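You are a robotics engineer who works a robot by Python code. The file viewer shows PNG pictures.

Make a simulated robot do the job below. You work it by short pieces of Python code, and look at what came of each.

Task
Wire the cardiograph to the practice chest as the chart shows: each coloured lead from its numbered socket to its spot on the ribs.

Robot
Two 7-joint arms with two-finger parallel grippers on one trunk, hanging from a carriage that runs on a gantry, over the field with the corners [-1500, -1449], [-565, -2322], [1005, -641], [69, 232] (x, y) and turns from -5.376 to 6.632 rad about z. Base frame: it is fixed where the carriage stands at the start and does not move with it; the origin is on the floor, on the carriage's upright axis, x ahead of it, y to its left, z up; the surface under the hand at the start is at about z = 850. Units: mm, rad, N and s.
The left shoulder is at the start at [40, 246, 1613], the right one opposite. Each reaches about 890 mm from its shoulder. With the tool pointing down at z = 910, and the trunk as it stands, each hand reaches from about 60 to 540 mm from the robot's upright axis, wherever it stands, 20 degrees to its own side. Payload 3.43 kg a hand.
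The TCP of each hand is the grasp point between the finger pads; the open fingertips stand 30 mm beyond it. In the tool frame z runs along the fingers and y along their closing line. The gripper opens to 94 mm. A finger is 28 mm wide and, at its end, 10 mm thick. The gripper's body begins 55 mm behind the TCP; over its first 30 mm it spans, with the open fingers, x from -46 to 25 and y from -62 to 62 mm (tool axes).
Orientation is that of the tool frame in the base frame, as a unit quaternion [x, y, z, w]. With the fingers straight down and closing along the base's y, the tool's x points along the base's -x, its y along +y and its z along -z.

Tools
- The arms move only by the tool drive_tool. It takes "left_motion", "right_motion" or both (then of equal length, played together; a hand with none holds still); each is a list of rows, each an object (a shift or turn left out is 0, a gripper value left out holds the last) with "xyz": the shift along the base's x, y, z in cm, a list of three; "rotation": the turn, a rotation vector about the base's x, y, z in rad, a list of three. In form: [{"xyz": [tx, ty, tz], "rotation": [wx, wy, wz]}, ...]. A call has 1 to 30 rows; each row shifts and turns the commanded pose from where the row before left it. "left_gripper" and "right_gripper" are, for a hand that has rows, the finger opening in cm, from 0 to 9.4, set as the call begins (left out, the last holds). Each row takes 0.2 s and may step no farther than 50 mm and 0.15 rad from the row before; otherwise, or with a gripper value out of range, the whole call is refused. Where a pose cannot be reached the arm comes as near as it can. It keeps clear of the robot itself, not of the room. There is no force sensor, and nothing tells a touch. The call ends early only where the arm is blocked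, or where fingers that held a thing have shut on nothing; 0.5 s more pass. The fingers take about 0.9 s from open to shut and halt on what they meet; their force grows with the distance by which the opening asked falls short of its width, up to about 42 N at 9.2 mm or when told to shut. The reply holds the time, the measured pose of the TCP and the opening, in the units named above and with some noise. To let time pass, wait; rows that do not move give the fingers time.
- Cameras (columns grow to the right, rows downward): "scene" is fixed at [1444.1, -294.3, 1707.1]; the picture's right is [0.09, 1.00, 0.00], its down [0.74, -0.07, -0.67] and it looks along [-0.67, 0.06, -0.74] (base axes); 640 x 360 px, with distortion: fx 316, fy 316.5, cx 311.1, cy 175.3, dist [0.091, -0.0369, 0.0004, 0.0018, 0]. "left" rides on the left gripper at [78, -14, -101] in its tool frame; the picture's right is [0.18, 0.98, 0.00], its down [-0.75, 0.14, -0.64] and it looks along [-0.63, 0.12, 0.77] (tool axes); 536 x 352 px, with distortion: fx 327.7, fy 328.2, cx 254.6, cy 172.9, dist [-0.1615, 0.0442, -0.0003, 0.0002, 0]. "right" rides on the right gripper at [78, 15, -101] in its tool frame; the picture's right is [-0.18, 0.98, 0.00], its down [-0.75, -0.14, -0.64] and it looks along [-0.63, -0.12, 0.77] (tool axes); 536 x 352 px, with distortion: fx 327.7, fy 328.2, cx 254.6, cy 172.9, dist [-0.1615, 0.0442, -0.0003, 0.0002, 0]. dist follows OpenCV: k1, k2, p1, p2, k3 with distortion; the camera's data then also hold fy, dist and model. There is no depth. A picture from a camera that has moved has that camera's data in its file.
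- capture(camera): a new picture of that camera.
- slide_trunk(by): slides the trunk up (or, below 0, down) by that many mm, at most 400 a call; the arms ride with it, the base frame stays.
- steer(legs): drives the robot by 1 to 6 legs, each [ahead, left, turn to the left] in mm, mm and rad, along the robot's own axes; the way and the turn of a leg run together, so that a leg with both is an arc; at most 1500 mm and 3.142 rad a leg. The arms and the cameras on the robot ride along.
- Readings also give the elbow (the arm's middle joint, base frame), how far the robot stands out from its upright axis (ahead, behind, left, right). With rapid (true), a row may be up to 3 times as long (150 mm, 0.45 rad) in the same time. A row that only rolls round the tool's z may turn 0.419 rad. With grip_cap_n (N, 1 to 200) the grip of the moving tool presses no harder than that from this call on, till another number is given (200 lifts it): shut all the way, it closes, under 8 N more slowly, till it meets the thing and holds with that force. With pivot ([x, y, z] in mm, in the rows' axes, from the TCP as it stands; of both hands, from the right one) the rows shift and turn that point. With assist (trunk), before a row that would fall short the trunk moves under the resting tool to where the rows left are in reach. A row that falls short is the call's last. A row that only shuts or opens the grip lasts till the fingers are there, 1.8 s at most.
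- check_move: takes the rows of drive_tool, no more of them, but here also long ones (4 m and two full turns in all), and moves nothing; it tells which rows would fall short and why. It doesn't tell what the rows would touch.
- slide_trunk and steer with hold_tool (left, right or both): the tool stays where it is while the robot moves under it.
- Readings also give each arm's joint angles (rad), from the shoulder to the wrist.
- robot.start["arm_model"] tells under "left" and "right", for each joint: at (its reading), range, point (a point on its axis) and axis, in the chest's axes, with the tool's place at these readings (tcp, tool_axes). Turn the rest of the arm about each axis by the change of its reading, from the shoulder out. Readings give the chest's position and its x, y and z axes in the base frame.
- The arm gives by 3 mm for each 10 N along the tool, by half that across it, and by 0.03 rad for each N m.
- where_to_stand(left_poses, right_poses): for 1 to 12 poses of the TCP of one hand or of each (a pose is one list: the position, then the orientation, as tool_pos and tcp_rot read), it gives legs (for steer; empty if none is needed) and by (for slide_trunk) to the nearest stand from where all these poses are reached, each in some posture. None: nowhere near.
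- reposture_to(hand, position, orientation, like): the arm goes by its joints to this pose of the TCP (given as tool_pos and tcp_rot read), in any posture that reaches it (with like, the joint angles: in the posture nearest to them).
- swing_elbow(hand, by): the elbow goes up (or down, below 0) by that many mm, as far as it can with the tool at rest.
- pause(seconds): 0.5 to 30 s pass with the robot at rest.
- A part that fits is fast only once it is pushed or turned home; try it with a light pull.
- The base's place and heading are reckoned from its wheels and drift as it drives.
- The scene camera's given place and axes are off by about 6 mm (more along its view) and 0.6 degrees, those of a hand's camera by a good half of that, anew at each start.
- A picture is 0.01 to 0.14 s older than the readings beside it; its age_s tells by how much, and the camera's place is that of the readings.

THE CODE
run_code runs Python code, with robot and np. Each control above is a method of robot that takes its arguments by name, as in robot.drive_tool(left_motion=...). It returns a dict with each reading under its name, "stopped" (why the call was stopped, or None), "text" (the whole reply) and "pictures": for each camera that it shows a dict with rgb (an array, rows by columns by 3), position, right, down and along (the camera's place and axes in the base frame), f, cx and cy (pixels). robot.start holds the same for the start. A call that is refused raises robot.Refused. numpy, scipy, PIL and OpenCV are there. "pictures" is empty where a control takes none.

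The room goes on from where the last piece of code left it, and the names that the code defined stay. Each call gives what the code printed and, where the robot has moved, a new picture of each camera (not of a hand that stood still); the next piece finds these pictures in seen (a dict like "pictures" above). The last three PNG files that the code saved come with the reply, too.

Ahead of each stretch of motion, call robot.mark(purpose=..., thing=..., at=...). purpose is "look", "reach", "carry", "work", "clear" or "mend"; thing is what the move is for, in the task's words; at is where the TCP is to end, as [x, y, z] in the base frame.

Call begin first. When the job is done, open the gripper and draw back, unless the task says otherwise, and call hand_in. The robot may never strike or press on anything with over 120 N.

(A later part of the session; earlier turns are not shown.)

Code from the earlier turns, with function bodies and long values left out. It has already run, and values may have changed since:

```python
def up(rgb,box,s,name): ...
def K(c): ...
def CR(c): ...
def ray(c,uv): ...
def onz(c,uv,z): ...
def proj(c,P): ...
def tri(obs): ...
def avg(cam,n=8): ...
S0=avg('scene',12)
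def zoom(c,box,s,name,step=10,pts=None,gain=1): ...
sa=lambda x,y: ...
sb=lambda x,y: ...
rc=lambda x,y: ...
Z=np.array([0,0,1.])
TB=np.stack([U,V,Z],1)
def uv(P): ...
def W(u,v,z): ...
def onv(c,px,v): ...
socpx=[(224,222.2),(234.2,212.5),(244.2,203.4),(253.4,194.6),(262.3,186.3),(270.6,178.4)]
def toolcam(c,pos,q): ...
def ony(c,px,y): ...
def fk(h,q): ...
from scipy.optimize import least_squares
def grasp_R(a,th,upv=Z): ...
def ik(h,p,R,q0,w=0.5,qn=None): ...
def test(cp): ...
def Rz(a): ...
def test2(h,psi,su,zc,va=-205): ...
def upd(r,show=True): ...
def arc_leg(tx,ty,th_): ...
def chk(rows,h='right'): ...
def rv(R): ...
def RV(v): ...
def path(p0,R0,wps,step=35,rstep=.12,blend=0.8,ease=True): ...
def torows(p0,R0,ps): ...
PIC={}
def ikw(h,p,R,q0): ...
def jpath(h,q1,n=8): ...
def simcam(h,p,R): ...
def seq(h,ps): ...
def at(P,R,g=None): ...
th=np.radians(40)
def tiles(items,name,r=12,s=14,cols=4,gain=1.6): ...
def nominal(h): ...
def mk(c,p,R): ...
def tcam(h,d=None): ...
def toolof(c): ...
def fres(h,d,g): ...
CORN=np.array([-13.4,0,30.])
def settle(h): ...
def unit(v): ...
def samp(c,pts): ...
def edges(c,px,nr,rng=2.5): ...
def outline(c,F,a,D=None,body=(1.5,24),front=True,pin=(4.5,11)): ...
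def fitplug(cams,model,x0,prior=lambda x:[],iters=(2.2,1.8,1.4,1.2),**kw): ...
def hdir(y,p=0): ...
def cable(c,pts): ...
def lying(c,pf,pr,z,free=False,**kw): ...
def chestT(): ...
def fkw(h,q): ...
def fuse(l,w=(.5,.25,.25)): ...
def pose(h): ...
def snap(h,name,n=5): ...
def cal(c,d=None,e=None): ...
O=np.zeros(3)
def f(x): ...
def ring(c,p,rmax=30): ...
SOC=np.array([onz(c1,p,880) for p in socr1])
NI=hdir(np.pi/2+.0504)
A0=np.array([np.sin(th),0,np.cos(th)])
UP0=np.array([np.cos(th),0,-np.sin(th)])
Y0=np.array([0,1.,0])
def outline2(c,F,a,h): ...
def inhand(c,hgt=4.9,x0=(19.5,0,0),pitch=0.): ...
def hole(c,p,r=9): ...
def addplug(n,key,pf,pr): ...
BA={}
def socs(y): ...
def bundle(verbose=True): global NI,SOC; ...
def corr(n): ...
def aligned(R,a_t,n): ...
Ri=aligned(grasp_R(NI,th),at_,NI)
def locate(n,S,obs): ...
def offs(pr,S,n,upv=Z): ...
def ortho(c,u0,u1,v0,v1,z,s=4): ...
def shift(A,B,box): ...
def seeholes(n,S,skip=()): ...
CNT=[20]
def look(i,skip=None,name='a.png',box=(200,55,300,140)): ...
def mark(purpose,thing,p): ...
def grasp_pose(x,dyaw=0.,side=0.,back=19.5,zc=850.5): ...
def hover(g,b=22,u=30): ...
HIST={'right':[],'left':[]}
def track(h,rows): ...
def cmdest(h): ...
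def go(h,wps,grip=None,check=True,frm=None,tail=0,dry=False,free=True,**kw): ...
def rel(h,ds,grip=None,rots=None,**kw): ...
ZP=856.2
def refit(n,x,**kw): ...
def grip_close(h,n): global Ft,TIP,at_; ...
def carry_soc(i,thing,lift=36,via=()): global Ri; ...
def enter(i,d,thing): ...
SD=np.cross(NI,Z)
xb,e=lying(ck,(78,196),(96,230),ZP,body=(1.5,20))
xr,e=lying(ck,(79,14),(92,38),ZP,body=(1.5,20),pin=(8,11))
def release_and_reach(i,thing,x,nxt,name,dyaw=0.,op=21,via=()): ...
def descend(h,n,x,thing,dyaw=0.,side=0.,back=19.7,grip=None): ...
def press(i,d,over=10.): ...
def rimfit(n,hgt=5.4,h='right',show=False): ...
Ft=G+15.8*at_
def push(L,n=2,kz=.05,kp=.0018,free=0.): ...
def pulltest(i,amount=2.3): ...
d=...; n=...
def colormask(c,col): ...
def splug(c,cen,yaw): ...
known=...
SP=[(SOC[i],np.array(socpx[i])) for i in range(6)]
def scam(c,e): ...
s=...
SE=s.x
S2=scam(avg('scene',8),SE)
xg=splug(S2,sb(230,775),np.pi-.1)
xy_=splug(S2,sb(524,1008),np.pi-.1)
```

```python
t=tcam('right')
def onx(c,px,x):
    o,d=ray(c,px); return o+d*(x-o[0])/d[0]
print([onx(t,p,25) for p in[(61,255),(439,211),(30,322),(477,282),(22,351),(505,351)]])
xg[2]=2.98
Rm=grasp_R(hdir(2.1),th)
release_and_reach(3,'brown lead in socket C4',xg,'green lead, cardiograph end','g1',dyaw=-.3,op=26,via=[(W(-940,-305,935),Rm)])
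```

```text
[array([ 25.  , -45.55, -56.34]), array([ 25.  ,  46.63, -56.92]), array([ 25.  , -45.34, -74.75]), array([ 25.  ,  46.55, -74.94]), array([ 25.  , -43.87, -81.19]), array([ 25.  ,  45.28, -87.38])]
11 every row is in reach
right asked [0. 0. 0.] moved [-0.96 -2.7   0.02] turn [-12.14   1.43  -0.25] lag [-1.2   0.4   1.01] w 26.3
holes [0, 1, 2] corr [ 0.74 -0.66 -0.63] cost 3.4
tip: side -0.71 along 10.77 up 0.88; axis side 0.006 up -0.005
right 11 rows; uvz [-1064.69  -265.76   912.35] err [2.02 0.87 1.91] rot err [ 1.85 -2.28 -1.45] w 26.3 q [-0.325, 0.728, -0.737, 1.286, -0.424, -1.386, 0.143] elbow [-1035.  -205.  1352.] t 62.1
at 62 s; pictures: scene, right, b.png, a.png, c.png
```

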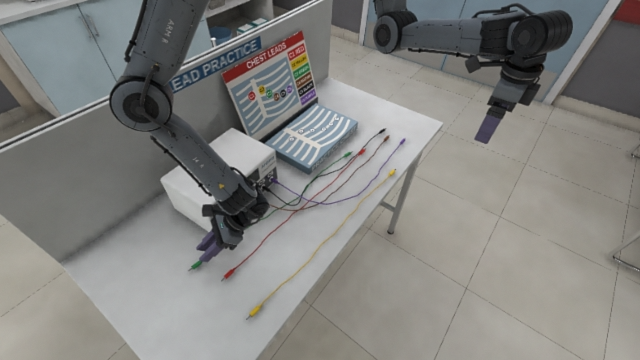

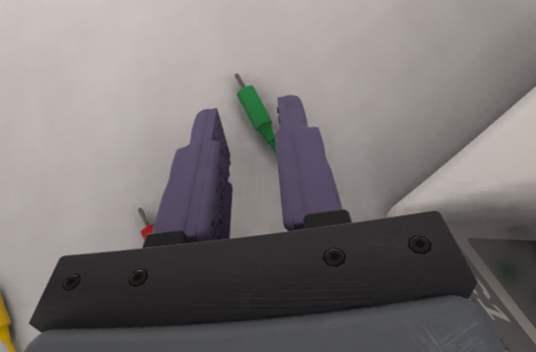

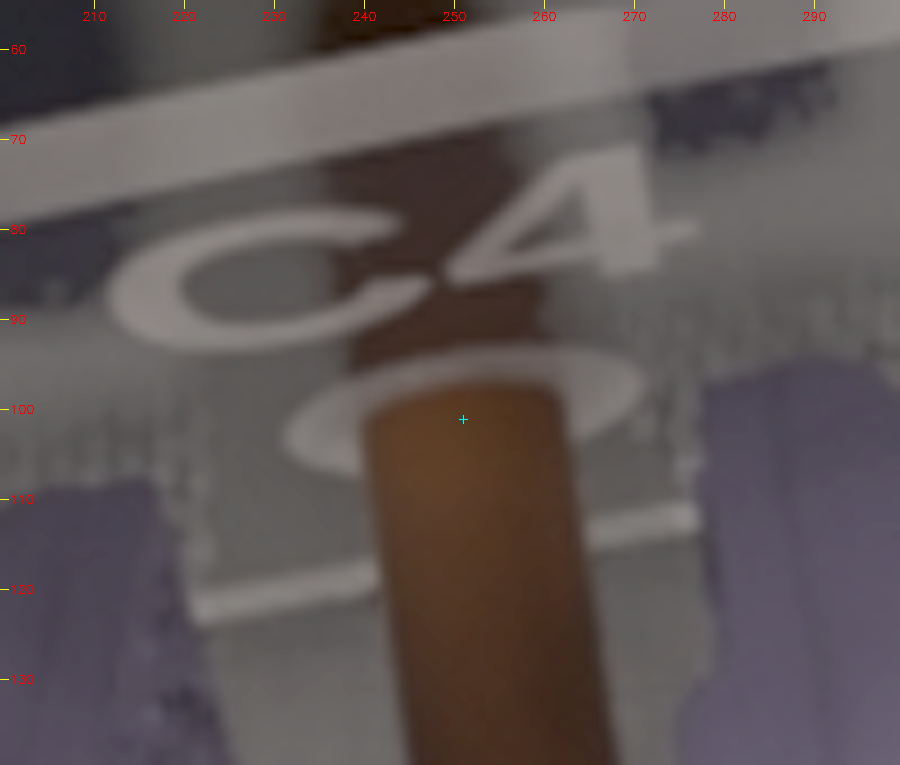

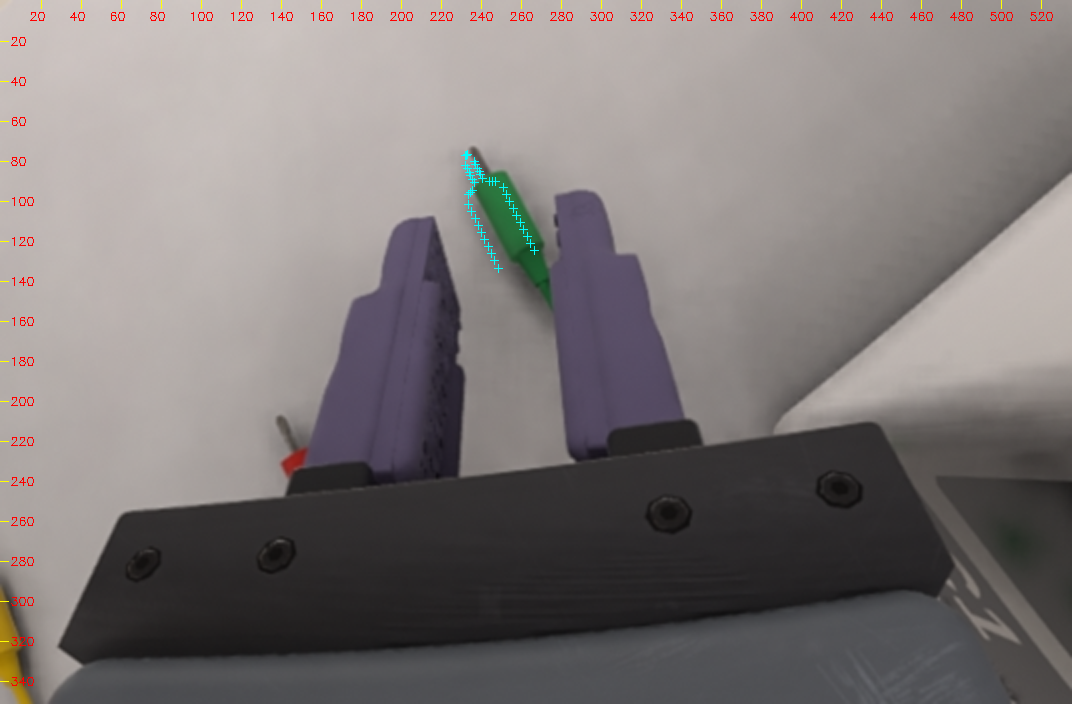

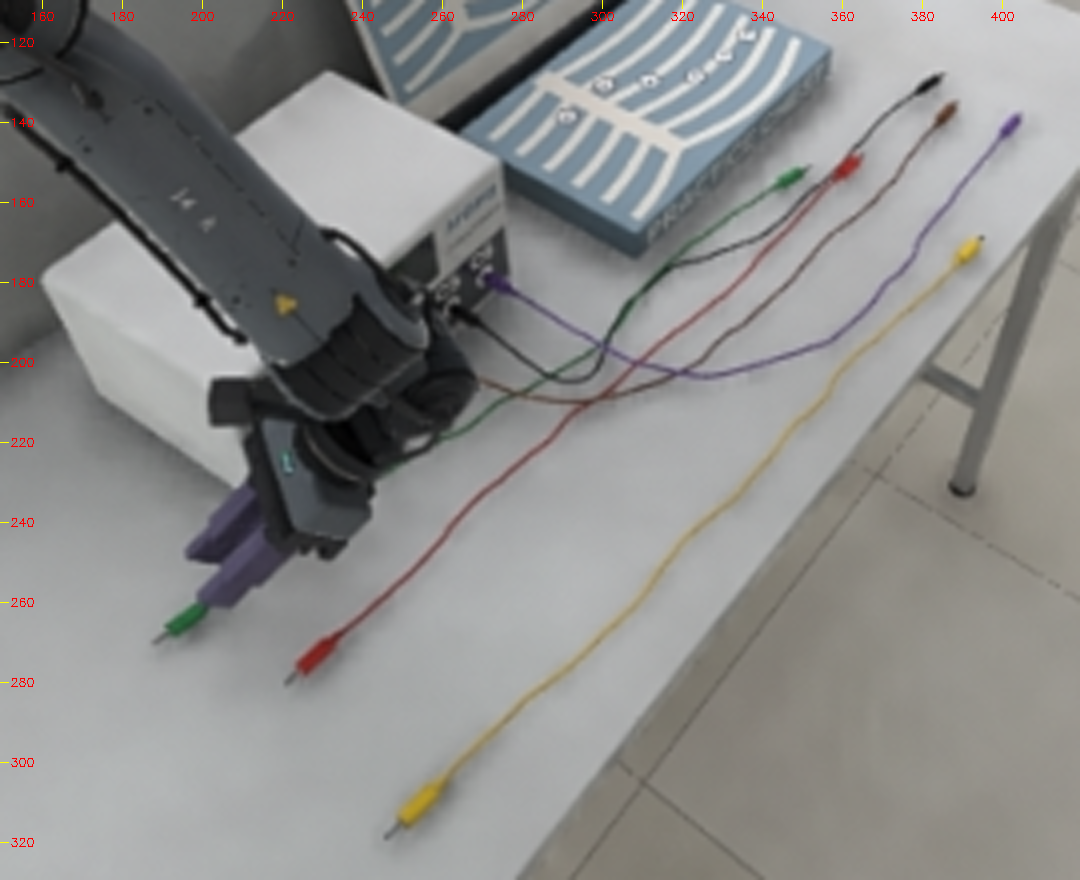

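```python
cg=cal('g1');xg,e=lying(cg,(244.5,90),(263,126),ZP,body=(1.5,20));print(xg,e)
cn=[uv(onz(cg,p,850.2)) for p in[(387,213),(392,206),(440,168)]];print(cn)
gp=xg[:2]-19*np.array([np.cos(xg[2]),np.sin(xg[2])]);dv=np.array([-1010,-224.])-gp
for dy in(-.2,-.25,-.3,-.35):
    ps=np.pi-xg[2]-dy;print(dy,dv[1]*np.cos(ps)+dv[0]*np.sin(ps))
print(np.array(HIST['right'])[:,:3]@TB)
```

```text
[-1119.79  -243.91     3.01] 0.2126686017012146
[array([-1012.33,  -217.38,   850.2 ]), array([-1013.89,  -212.62,   850.2 ]), array([-1015.17,  -175.75,   850.2 ])]
-0.2 50.60405341781611
-0.25 54.47946317234279
-0.3 58.218702641294556
-0.35 61.81242567335731
[[-1.92 -0.56 -1.11]
 [-1.22  0.47  0.78]
 [-0.58 -0.08  0.59]
 [ 0.78  0.81  1.99]]
at 62 s; pictures: none, as the robot has not moved
```

```python
C=descend('right','g1',xg,'green lead, cardiograph end',dyaw=-.3,back=18.8)
assert C[2]<852
grip_close('right','g2');rimfit('g2')
zoom(PIC['g2'],(190,60,320,190),7,'a.png',10,gain=1.6)
```

```text
plug [-1119.79  -243.91     3.01] rms 0.21
right 6 rows; uvz [-1089.15  -253.35   879.7 ] err [-1.06 -1.02 -0.65] rot err [1.32 1.77 2.21] w 26.2 q [-0.23, 0.707, -0.908, 1.094, -0.319, -1.246, 0.112] elbow [-1027.  -227.  1344.] t 63.5
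corner [-1102.27  -247.35   850.18]
right asked [0. 0. 0.] moved [0.66 0.33 0.52] turn [-3.28 -4.72 -0.6 ] lag [ 0.35 -0.36  0.59] w 10.4
corner z 850.62
in hand [18.96  0.23 -0.  ] rms 0.14 tip px [247.87  84.93]
g2 fwd 19.04 y 0.29 pitch 0.002 rms 0.06
at 64 s; pictures: scene, right, b.png, a.png
```

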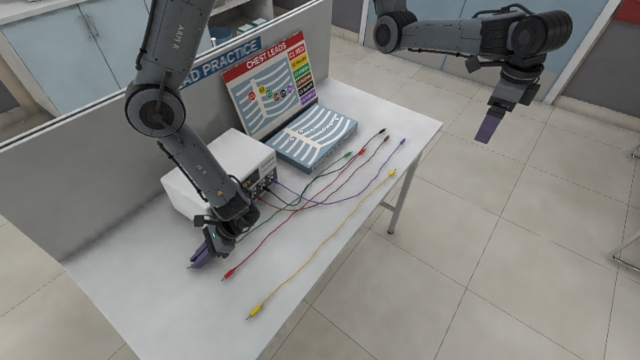

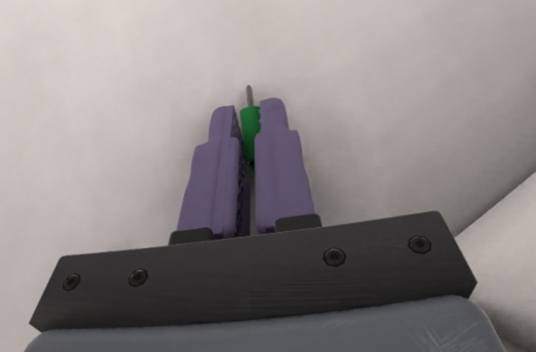

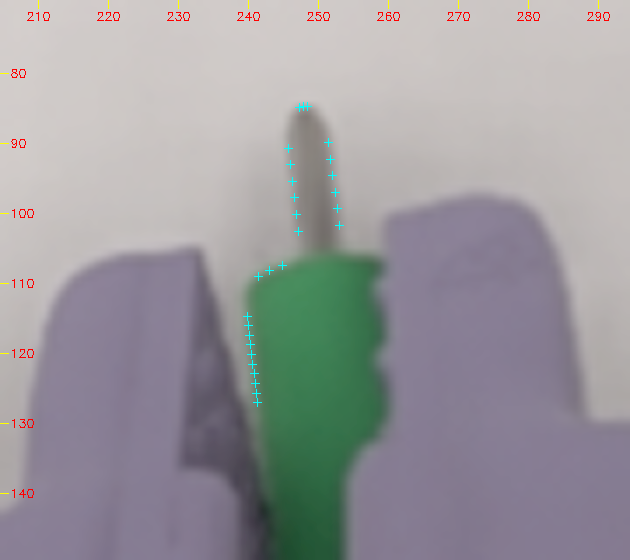

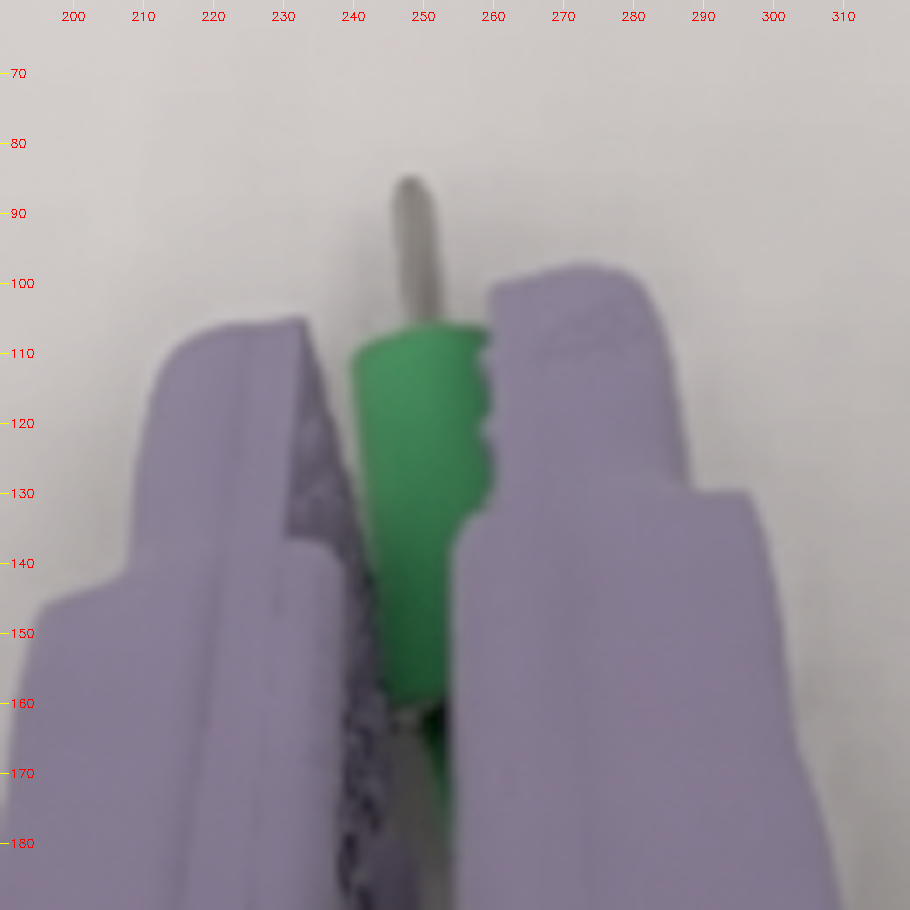

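```python
UPB=-.3
d,n=carry_soc(2,'green lead to socket C3',lift=28,via=[(W(-1045,-305,915),grasp_R(hdir(1.95),th))])
zoom(avg('scene',4),(150,110,420,330),4,'c.png',20)
```

```text
right 15 rows; uvz [-884.51 -272.08  912.18] err [-0.71 -1.1  -0.88] rot err [-1.79  0.59 -1.89] w 10.4 q [-0.361, 0.038, 0.236, 1.218, -0.595, -1.745, 0.349] elbow [-847. -171. 1286.] t 67.6
holes [0, 1, 2] corr [-0.27 -0.5  -0.18] cost 1.0
tip: side -0.98 along -6.60 up -1.45; axis side 0.002 up -0.002
at 68 s; pictures: scene, right, a.png, c.png
```

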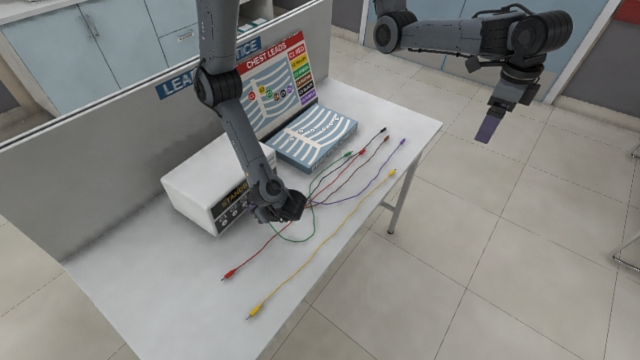

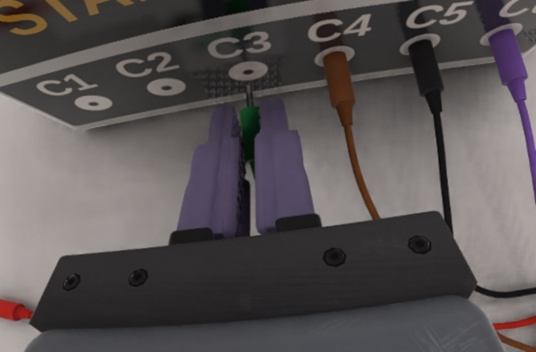

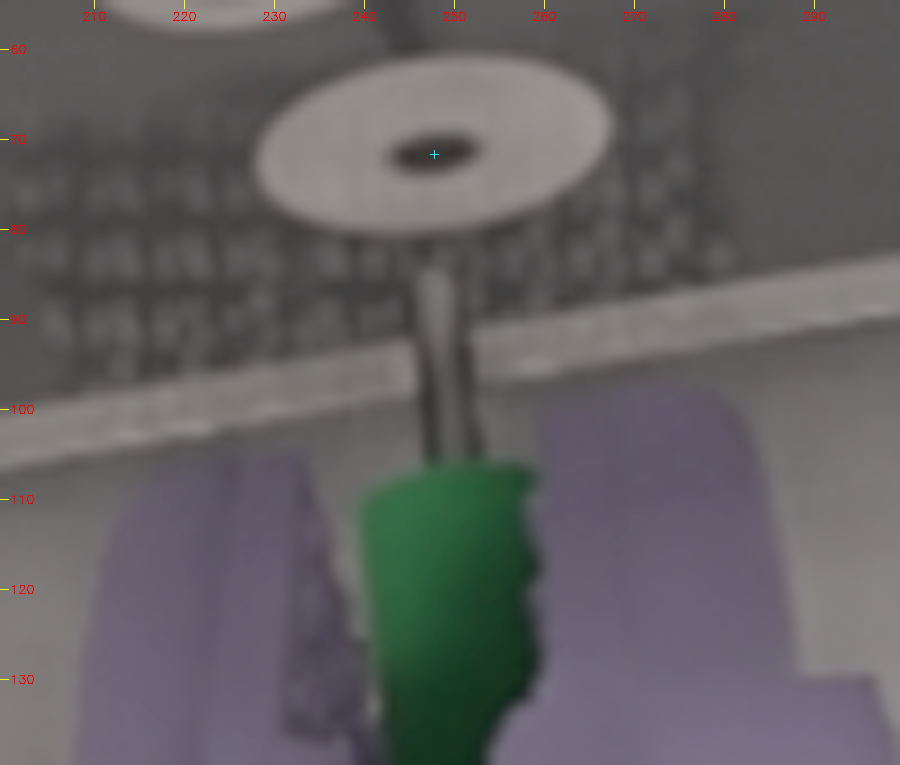

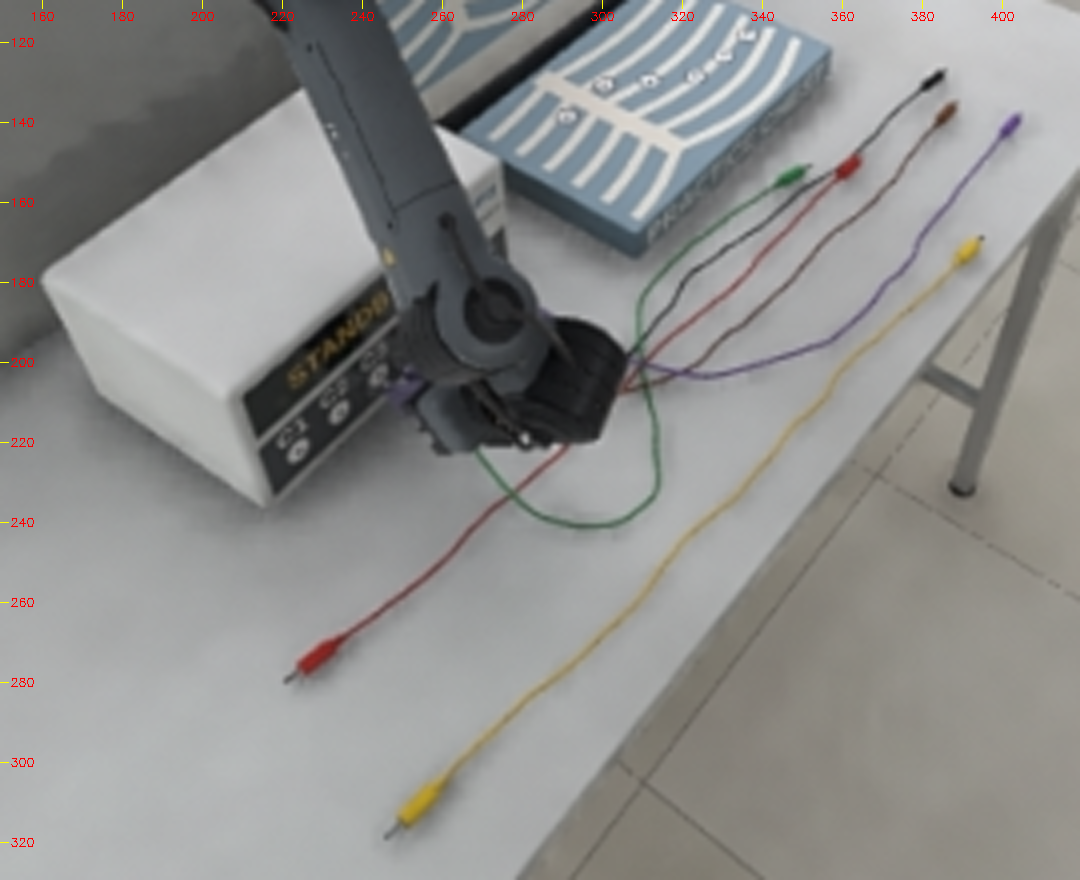

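```python
def press(i,d,over=8.,kz=.02,kp=.002,more=6.):
    al=d@NI;lag=float(np.clip(4-al,0,2));o=over-lag
    rel('right',[(10-al)*NI,o/2*(NI+kz*Z),o/2*(NI+kz*Z),more/2*NI,more/2*NI],rots=[O,o/2*kp*SD,o/2*kp*SD,.001*SD,.002*SD])
    return look(i,name='b.png')
def plug_in(i,d,thing):
    d,n=enter(i,d+.25*Z,thing)
    if d@NI<2.3: return d,n
    d,n=press(i,d);rimfit(n)
    if d@NI>13.7: d,n=pulltest(i,2.)
    return d,n
d,n=plug_in(2,d,'green lead into socket C3')
```

```text
right asked [ 0.45 10.63  0.9 ] moved [0.53 8.66 0.83] turn [-2.83  0.34 -0.04] lag [-0.49 -2.86 -0.77] w 10.4
holes [0, 1] corr [-0.03 -0.6  -0.07] cost 1.0
tip: side 0.18 along 1.84 up -0.64; axis side 0.001 up -0.005
at 68 s; pictures: scene, right, b.png
```

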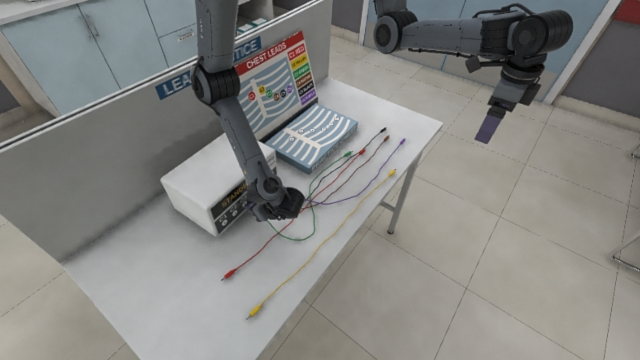

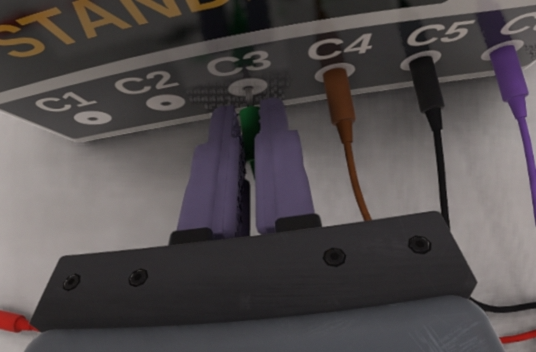

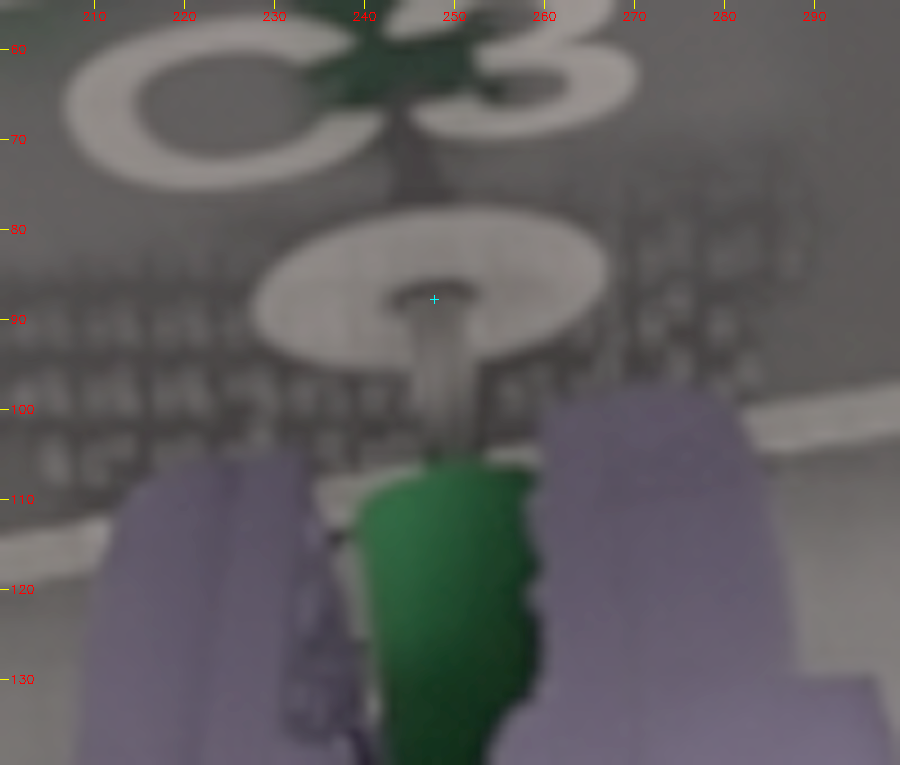

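```python
def finish(i,d):
    al=d@NI;lat=d-NI*al-UPB*Z
    rel('right',[1*NI-1.5*lat,3*NI]);d,n=look(i,name='b.png')
    if d@NI<3.5: return d,n
    d,n=press(i,d,over=8-float(np.clip(8-d@NI,0,3)));rimfit(n)
    if d@NI>13.7: d,n=pulltest(i,2.)
    return d,n
d,n=finish(2,d)
```

```text
right asked [-0.46  3.98  0.51] moved [-0.55  3.66  1.01] turn [-0.41 -0.53 -0.32] lag [-0.58 -3.18 -0.27] w 10.4
holes [0, 1] corr [ 0.39 -1.23 -0.27] cost 3.8
tip: side 0.21 along 4.86 up 0.14; axis side 0.001 up -0.005
right asked [-0.8  16.12  0.1 ] moved [-0.05 10.27  1.02] turn [-11.62   4.92   3.57] lag [ 0.18 -9.04  0.65] w 10.4
holes [0, 1] corr [ 0.36 -1.82 -0.57] cost 7.0
tip: side 0.33 along 14.25 up 0.32; axis side -0.002 up -0.017
r46 fwd 18.98 y 0.09 pitch -0.016 rms 0.14
right asked [  0.32 -11.84   0.35] moved [ 0.17 -1.86 -0.36] turn [ 2.28  3.97 -1.74] lag [ 0.04  0.93 -0.06] w 10.4
holes [0, 1] corr [ 0.19 -0.11 -0.42] cost 1.0
tip: side 0.33 along 14.16 up 0.24; axis side -0.000 up -0.014
at 71 s; pictures: scene, right, b.png, a.png
```

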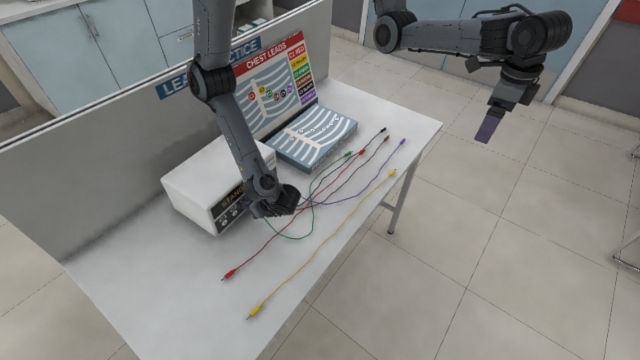

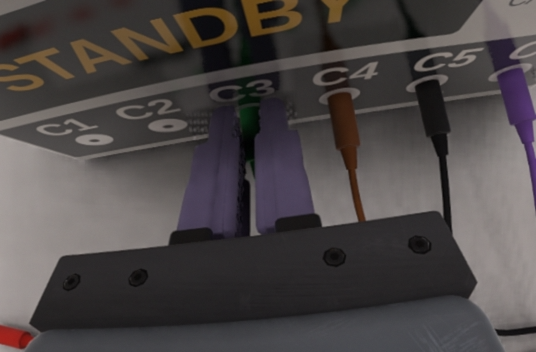

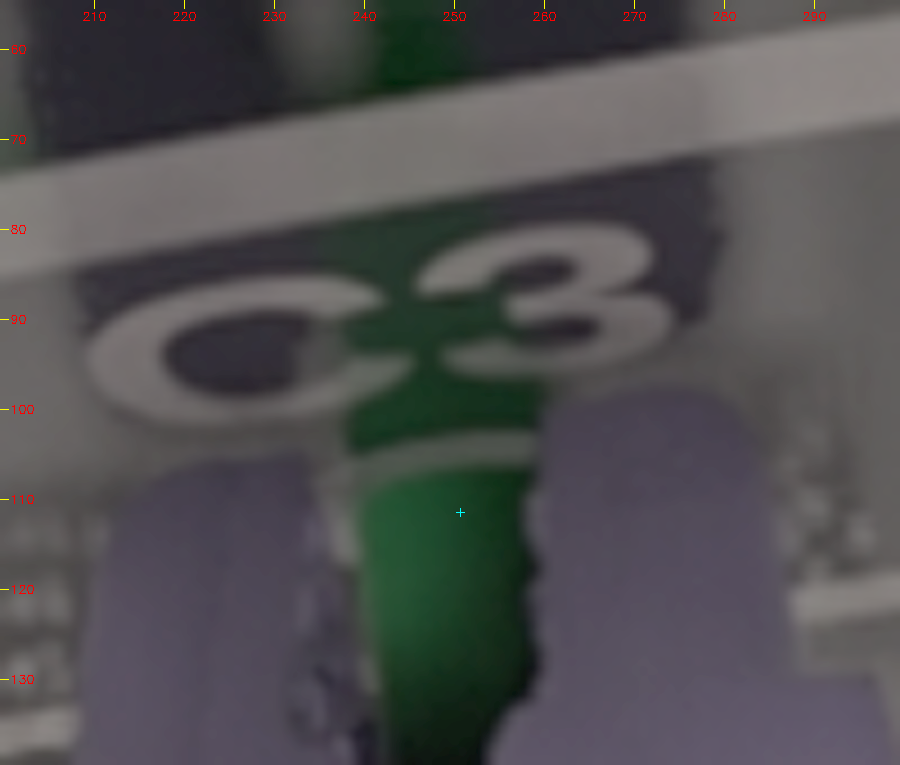

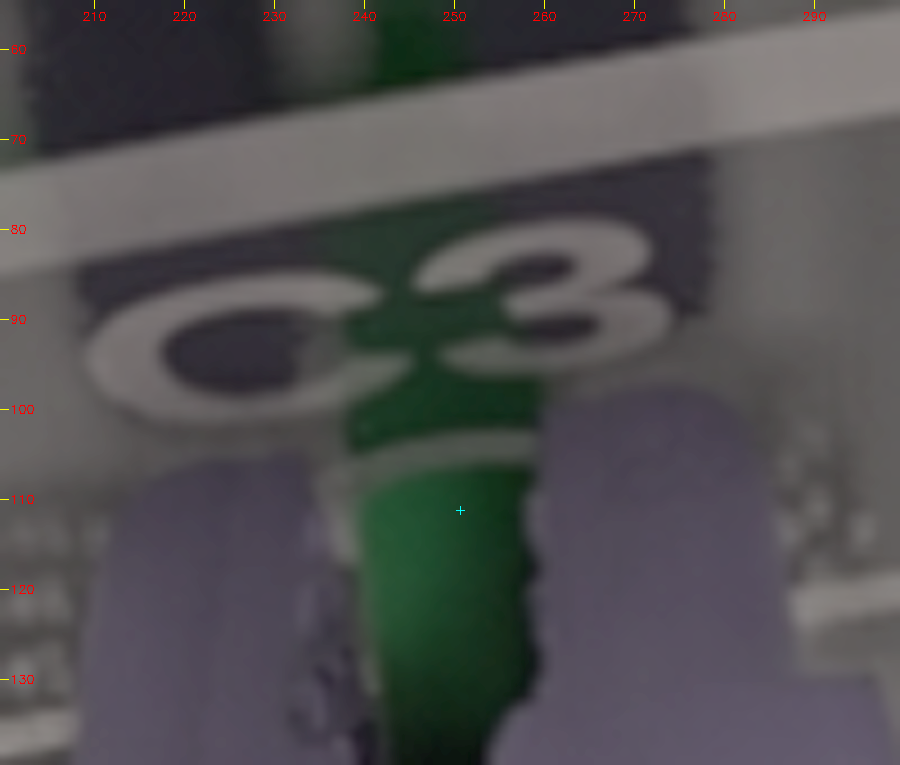

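```python
def pulltest(i,amount=3.):
    p,R=corr('r%d'%CNT[0]);pc,Rc=cmdest('right');lag=p-pc;w=rv(R@Rc.T)
    dv=lag-3.*NI
    rel('right',[dv*.6,dv*.4],rots=[w*.6,w*.4]);return look(i)
rel('right',[-2.2*NI]);d,n=look(2)
if d@NI>13.7:
    xy_=xy_+[-1,2,.04]
    release_and_reach(2,'green lead in socket C3',xy_,'yellow lead, cardiograph end','y1',op=23)
```

```text
right asked [ 0.11 -2.2   0.  ] moved [0.57 0.05 0.17] turn [ 4.22 -0.8  -0.57] lag [0.5  3.18 0.11] w 10.4
holes [0, 1] corr [-0.28 -0.35 -0.45] cost 1.7
tip: side 0.47 along 14.07 up 0.57; axis side 0.000 up -0.010
14 every row is in reach
right asked [0. 0. 0.] moved [-0.12 -3.19 -0.66] turn [-6.11 -5.31  0.59] lag [ 0.37 -0.01 -0.55] w 23.3
holes [0, 1] corr [-0.22 -0.73 -0.17] cost 1.5
tip: side 0.32 along 10.34 up -0.11; axis side 0.000 up -0.016
right 14 rows; uvz [-1056.27  -471.32   910.38] err [-1.09 -1.4  -0.07] rot err [-2.34 -0.78 -3.43] w 23.3 q [0.251, 0.691, -1.255, 1.077, -0.545, -1.3, 0.068] elbow [-1015.  -343.  1342.] t 75.8
at 76 s; pictures: scene, right, b.png, a.png, c.png
```

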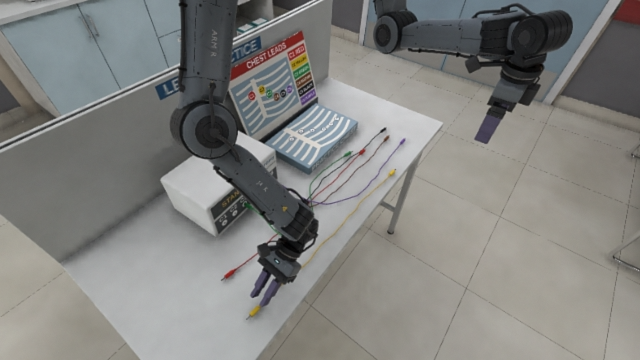

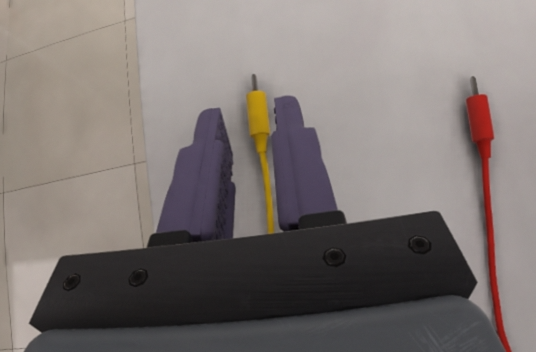

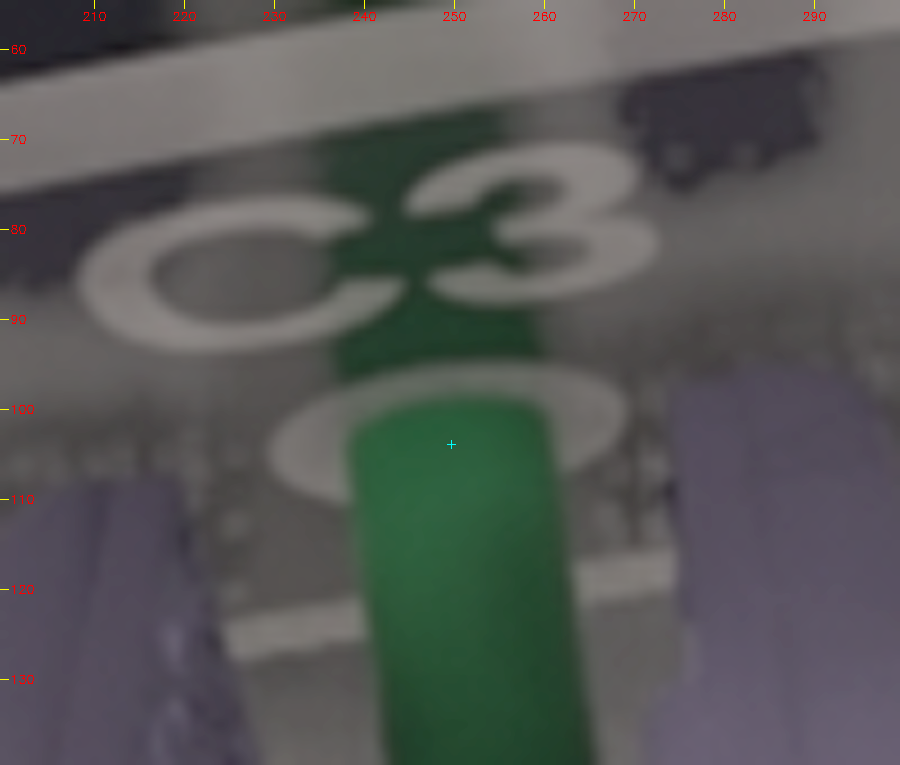

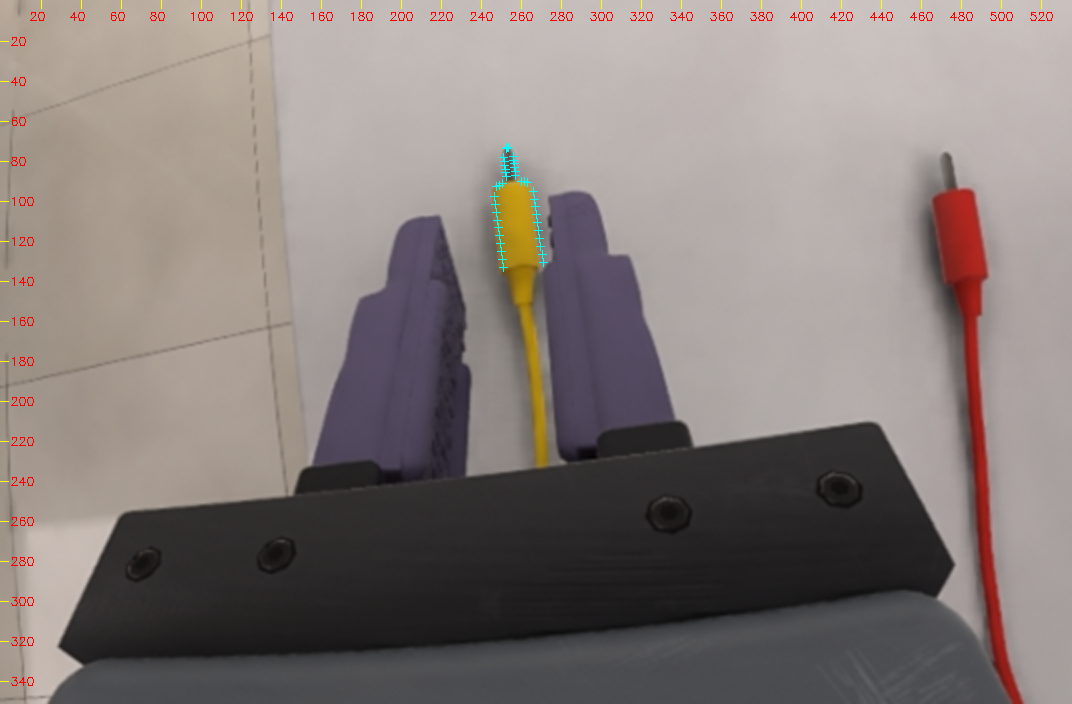

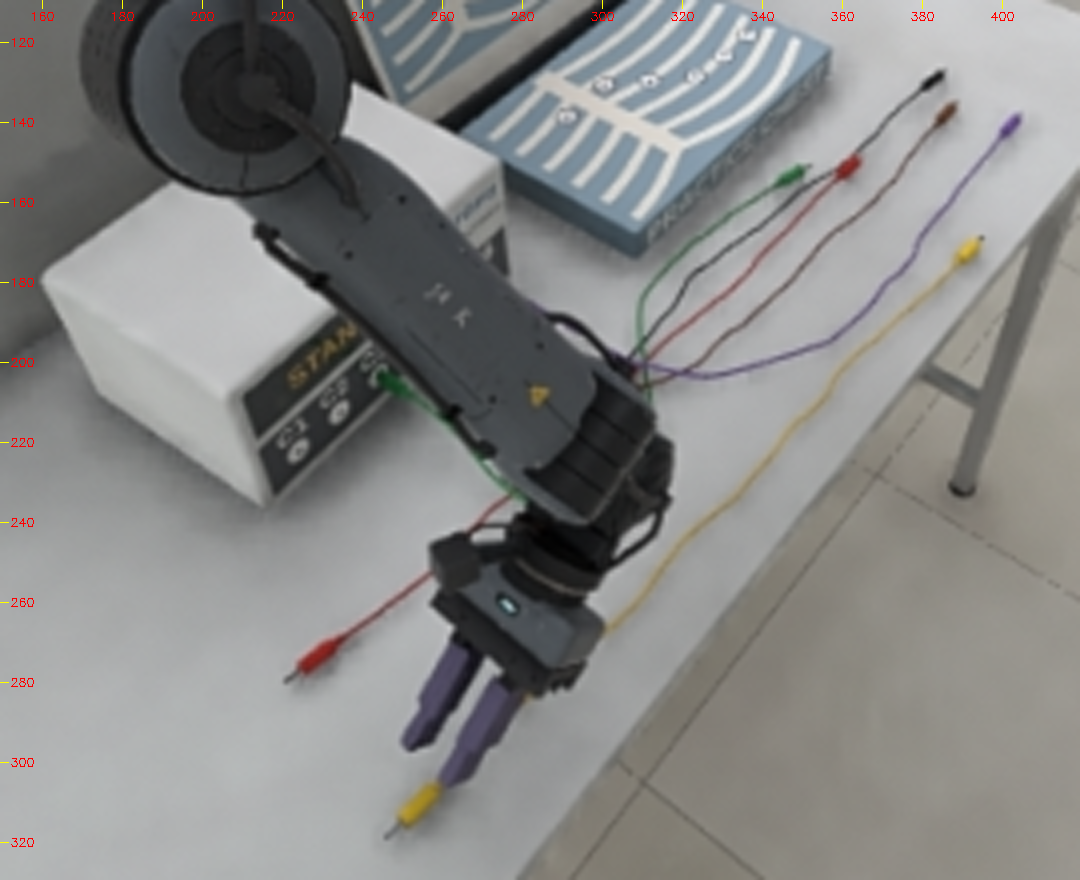

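```python
xr=refit('y1',xr)
C=descend('right','y1',xy_,'yellow lead, cardiograph end',back=19.3)
assert C[2]<852
grip_close('right','y2');rimfit('y2')
UPB=-.1
d,n=carry_soc(1,'yellow lead to socket C2',lift=28,via=[(W(-1040,-365,915),grasp_R(hdir(2.3),th))])
zoom(avg('scene',4),(150,110,420,330),4,'c.png',20)
```

```text
plug [-1082.92  -339.92     2.98] rms 0.21
plug [-1110.84  -467.99     3.07] rms 0.2
right 5 rows; uvz [-1077.25  -470.44   880.26] err [-0.   -0.17 -0.09] rot err [ 1.09 -0.25  3.8 ] w 23.3 q [0.286, 0.609, -1.328, 0.853, -0.449, -1.164, 0.012] elbow [-994. -357. 1332.] t 77.2
corner [-1091.58  -469.49   850.71]
right asked [0. 0. 0.] moved [ 0.12  0.03 -0.05] turn [ 0.01 -0.05  0.03] lag [-0.34 -0.72 -0.17] w 9.8
corner z 850.66
in hand [19.55 -0.38  0.05] rms 0.31 tip px [248.01  83.93]
y2 fwd 24.29 y -1.82 pitch -0.469 rms 0.35
right 16 rows; uvz [-926.59 -273.71  912.92] err [-1.17 -0.05 -0.27] rot err [-1.72  4.33  2.2 ] w 9.4 q [-0.29, 0.117, 0.304, 1.093, -0.979, -1.728, 0.606] elbow [-876. -199. 1284.] t 81.8
holes [0, 1] corr [ 0.44 -0.94 -0.08] cost 2.5
tip: side -1.01 along -6.00 up -0.52; axis side -0.002 up -0.002
at 82 s; pictures: scene, right, b.png, a.png, c.png
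```

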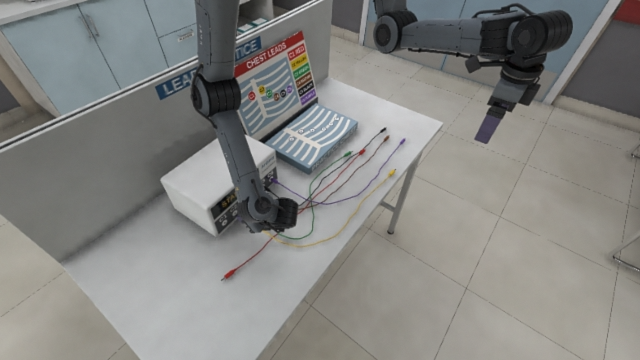

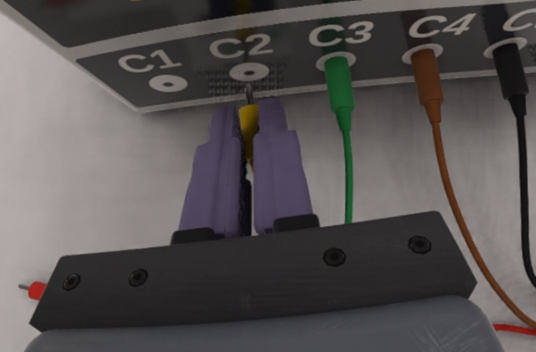

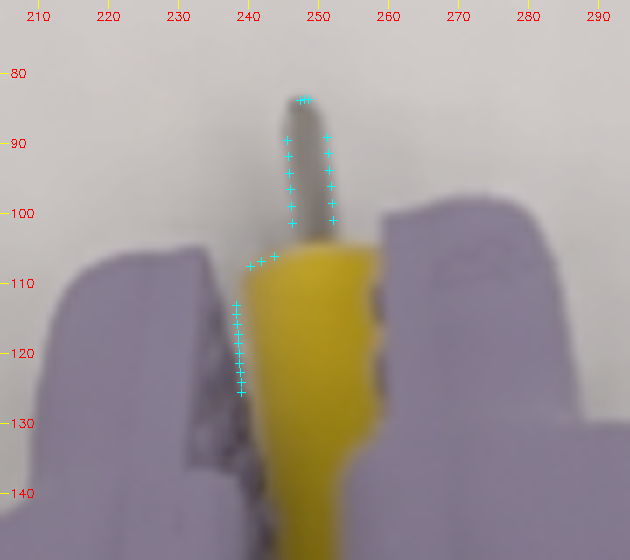

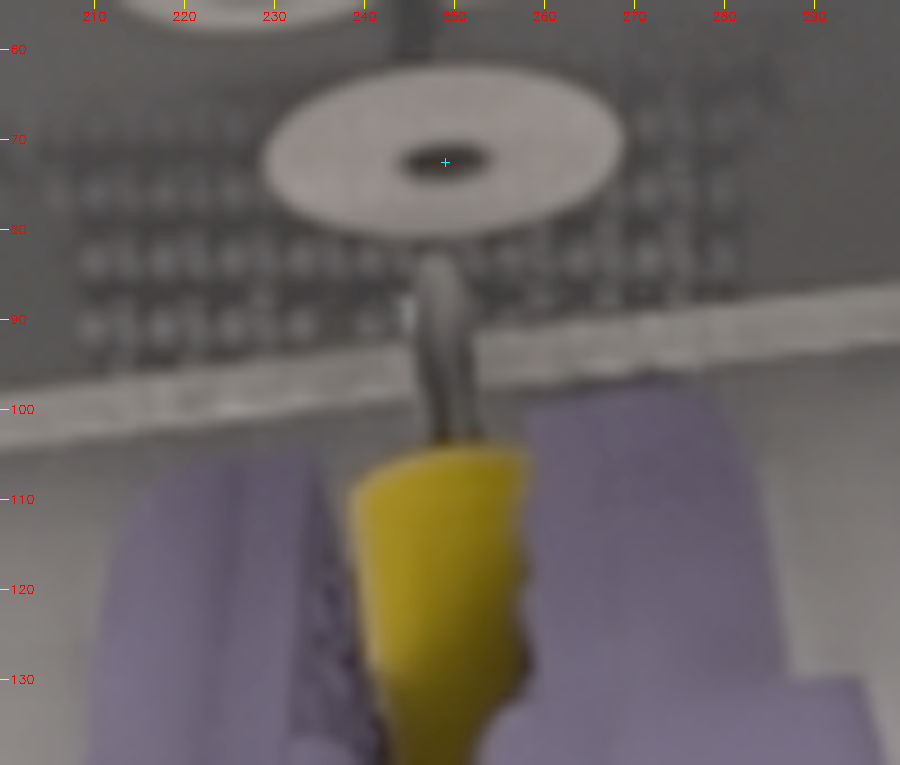

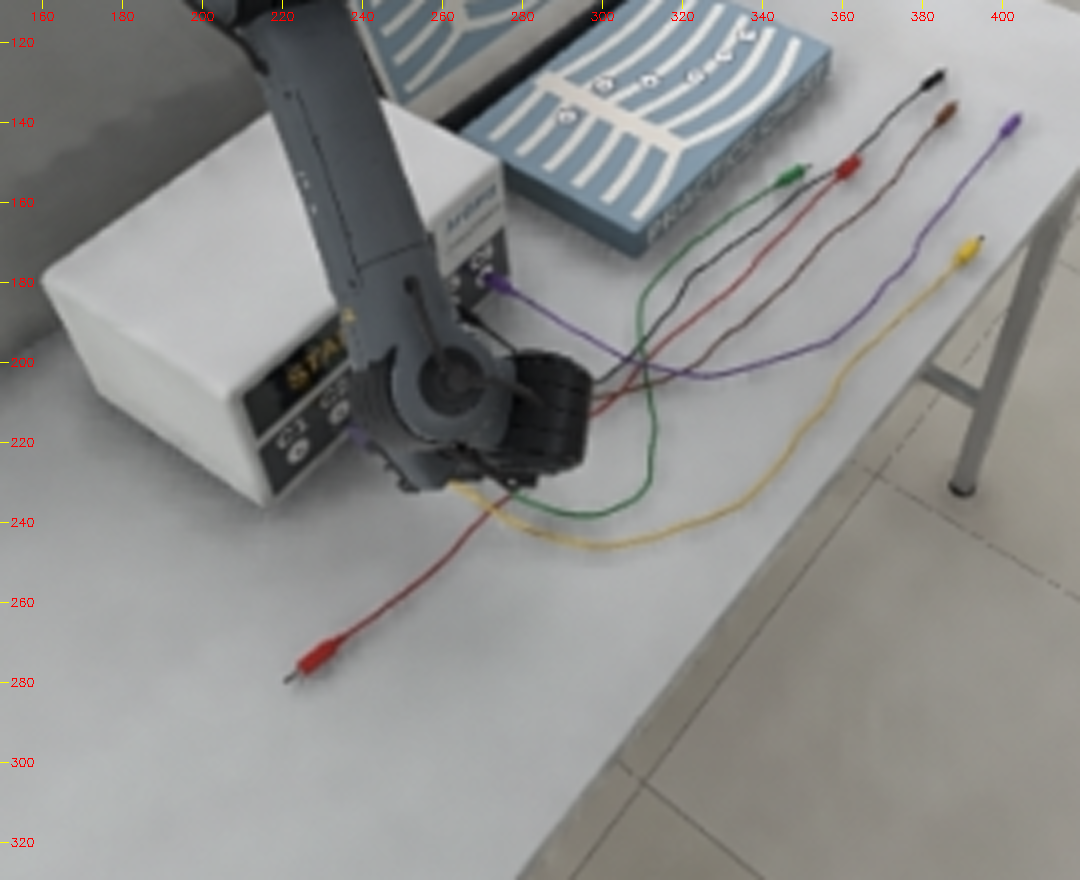

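```python
x=rimfit(n)
hg=(Ft-CORN)@UP0;Ft=CORN+20.0*A0+.2*Y0+hg*UP0;at_=A0.copy();TIP=Ft+14*at_;print(proj(tcam('right'),TIP))
d=offs(corr(n),SOC[1],NI)
def enter(i,d,thing,depth=5.5):
    mark('work',thing,at(SOC[i],Ri,Ft)[0])
    p,R=corr('r%d'%CNT[0]);w=np.cross(R@at_,NI);w=w if np.linalg.norm(w)>.012 else O;dp=R@TIP-RV(w)@R@TIP
    al=d@NI;lat=d-NI*al-UPB*Z
    rel('right',[dp-lat+(-al-3.5)*NI,2*NI,3*NI,(depth-1.5)*NI],rots=[w,O,O,O])
    return look(i,name='b.png')
def press(i,d,lag,over=8.,kz=.02,kp=.0024,more=6.):
    al=d@NI;o=over-float(np.clip(lag,0,3))
    rel('right',[(10-al)*NI,o/2*(NI+kz*Z),o/2*(NI+kz*Z),more/2*NI,more/2*NI],rots=[O,o/2*kp*SD,o/2*kp*SD,.001*SD,.002*SD])
    return look(i,name='b.png')
def plug_in(i,d,thing):
    d,n=enter(i,d+.25*Z,thing)
    if d@NI<2.8: return d,n
    d,n=press(i,d,5.5-d@NI);rimfit(n)
    if d@NI>13.7: d,n=pulltest(i)
    return d,n
d,n=plug_in(1,d,'yellow lead into socket C2')
```

```text
r50 fwd 20.24 y -0.38 pitch -0.073 rms 0.15
[[247.64  83.16]]
tip: side -1.17 along -5.54 up -0.53; axis side -0.054 up -0.002
right asked [-1.99 10.85  0.09] moved [-0.97  9.34  0.78] turn [ -3.73  -1.15 -56.21] lag [ 0.01 -1.55  0.46] w 9.9
holes [0] corr [-0.7  -0.72 -0.03] cost 2.1
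tip: side -0.08 along 4.08 up 0.13; axis side 0.002 up -0.005
right asked [-0.92 18.48  0.13] moved [-0.29  8.93  0.11] turn [ 2.52 -1.57  4.66] lag [  0.65 -11.1    0.44] w 9.9
holes [0] corr [-0.54  0.58  0.35] cost 1.7
tip: side 0.14 along 14.38 up 0.76; axis side -0.002 up -0.003
r52 fwd 19.68 y -0.04 pitch 0.009 rms 0.17
right asked [  0.25 -13.51   0.8 ] moved [-0.35  0.68  0.21] turn [1.7  2.25 1.58] lag [ 0.05  3.1  -0.14] w 9.9
holes [0] corr [-0.14 -0.07  0.03] cost 0.1
tip: side 0.07 along 14.44 up 0.73; axis side -0.004 up -0.001
at 85 s; pictures: scene, right, b.png, a.png
```

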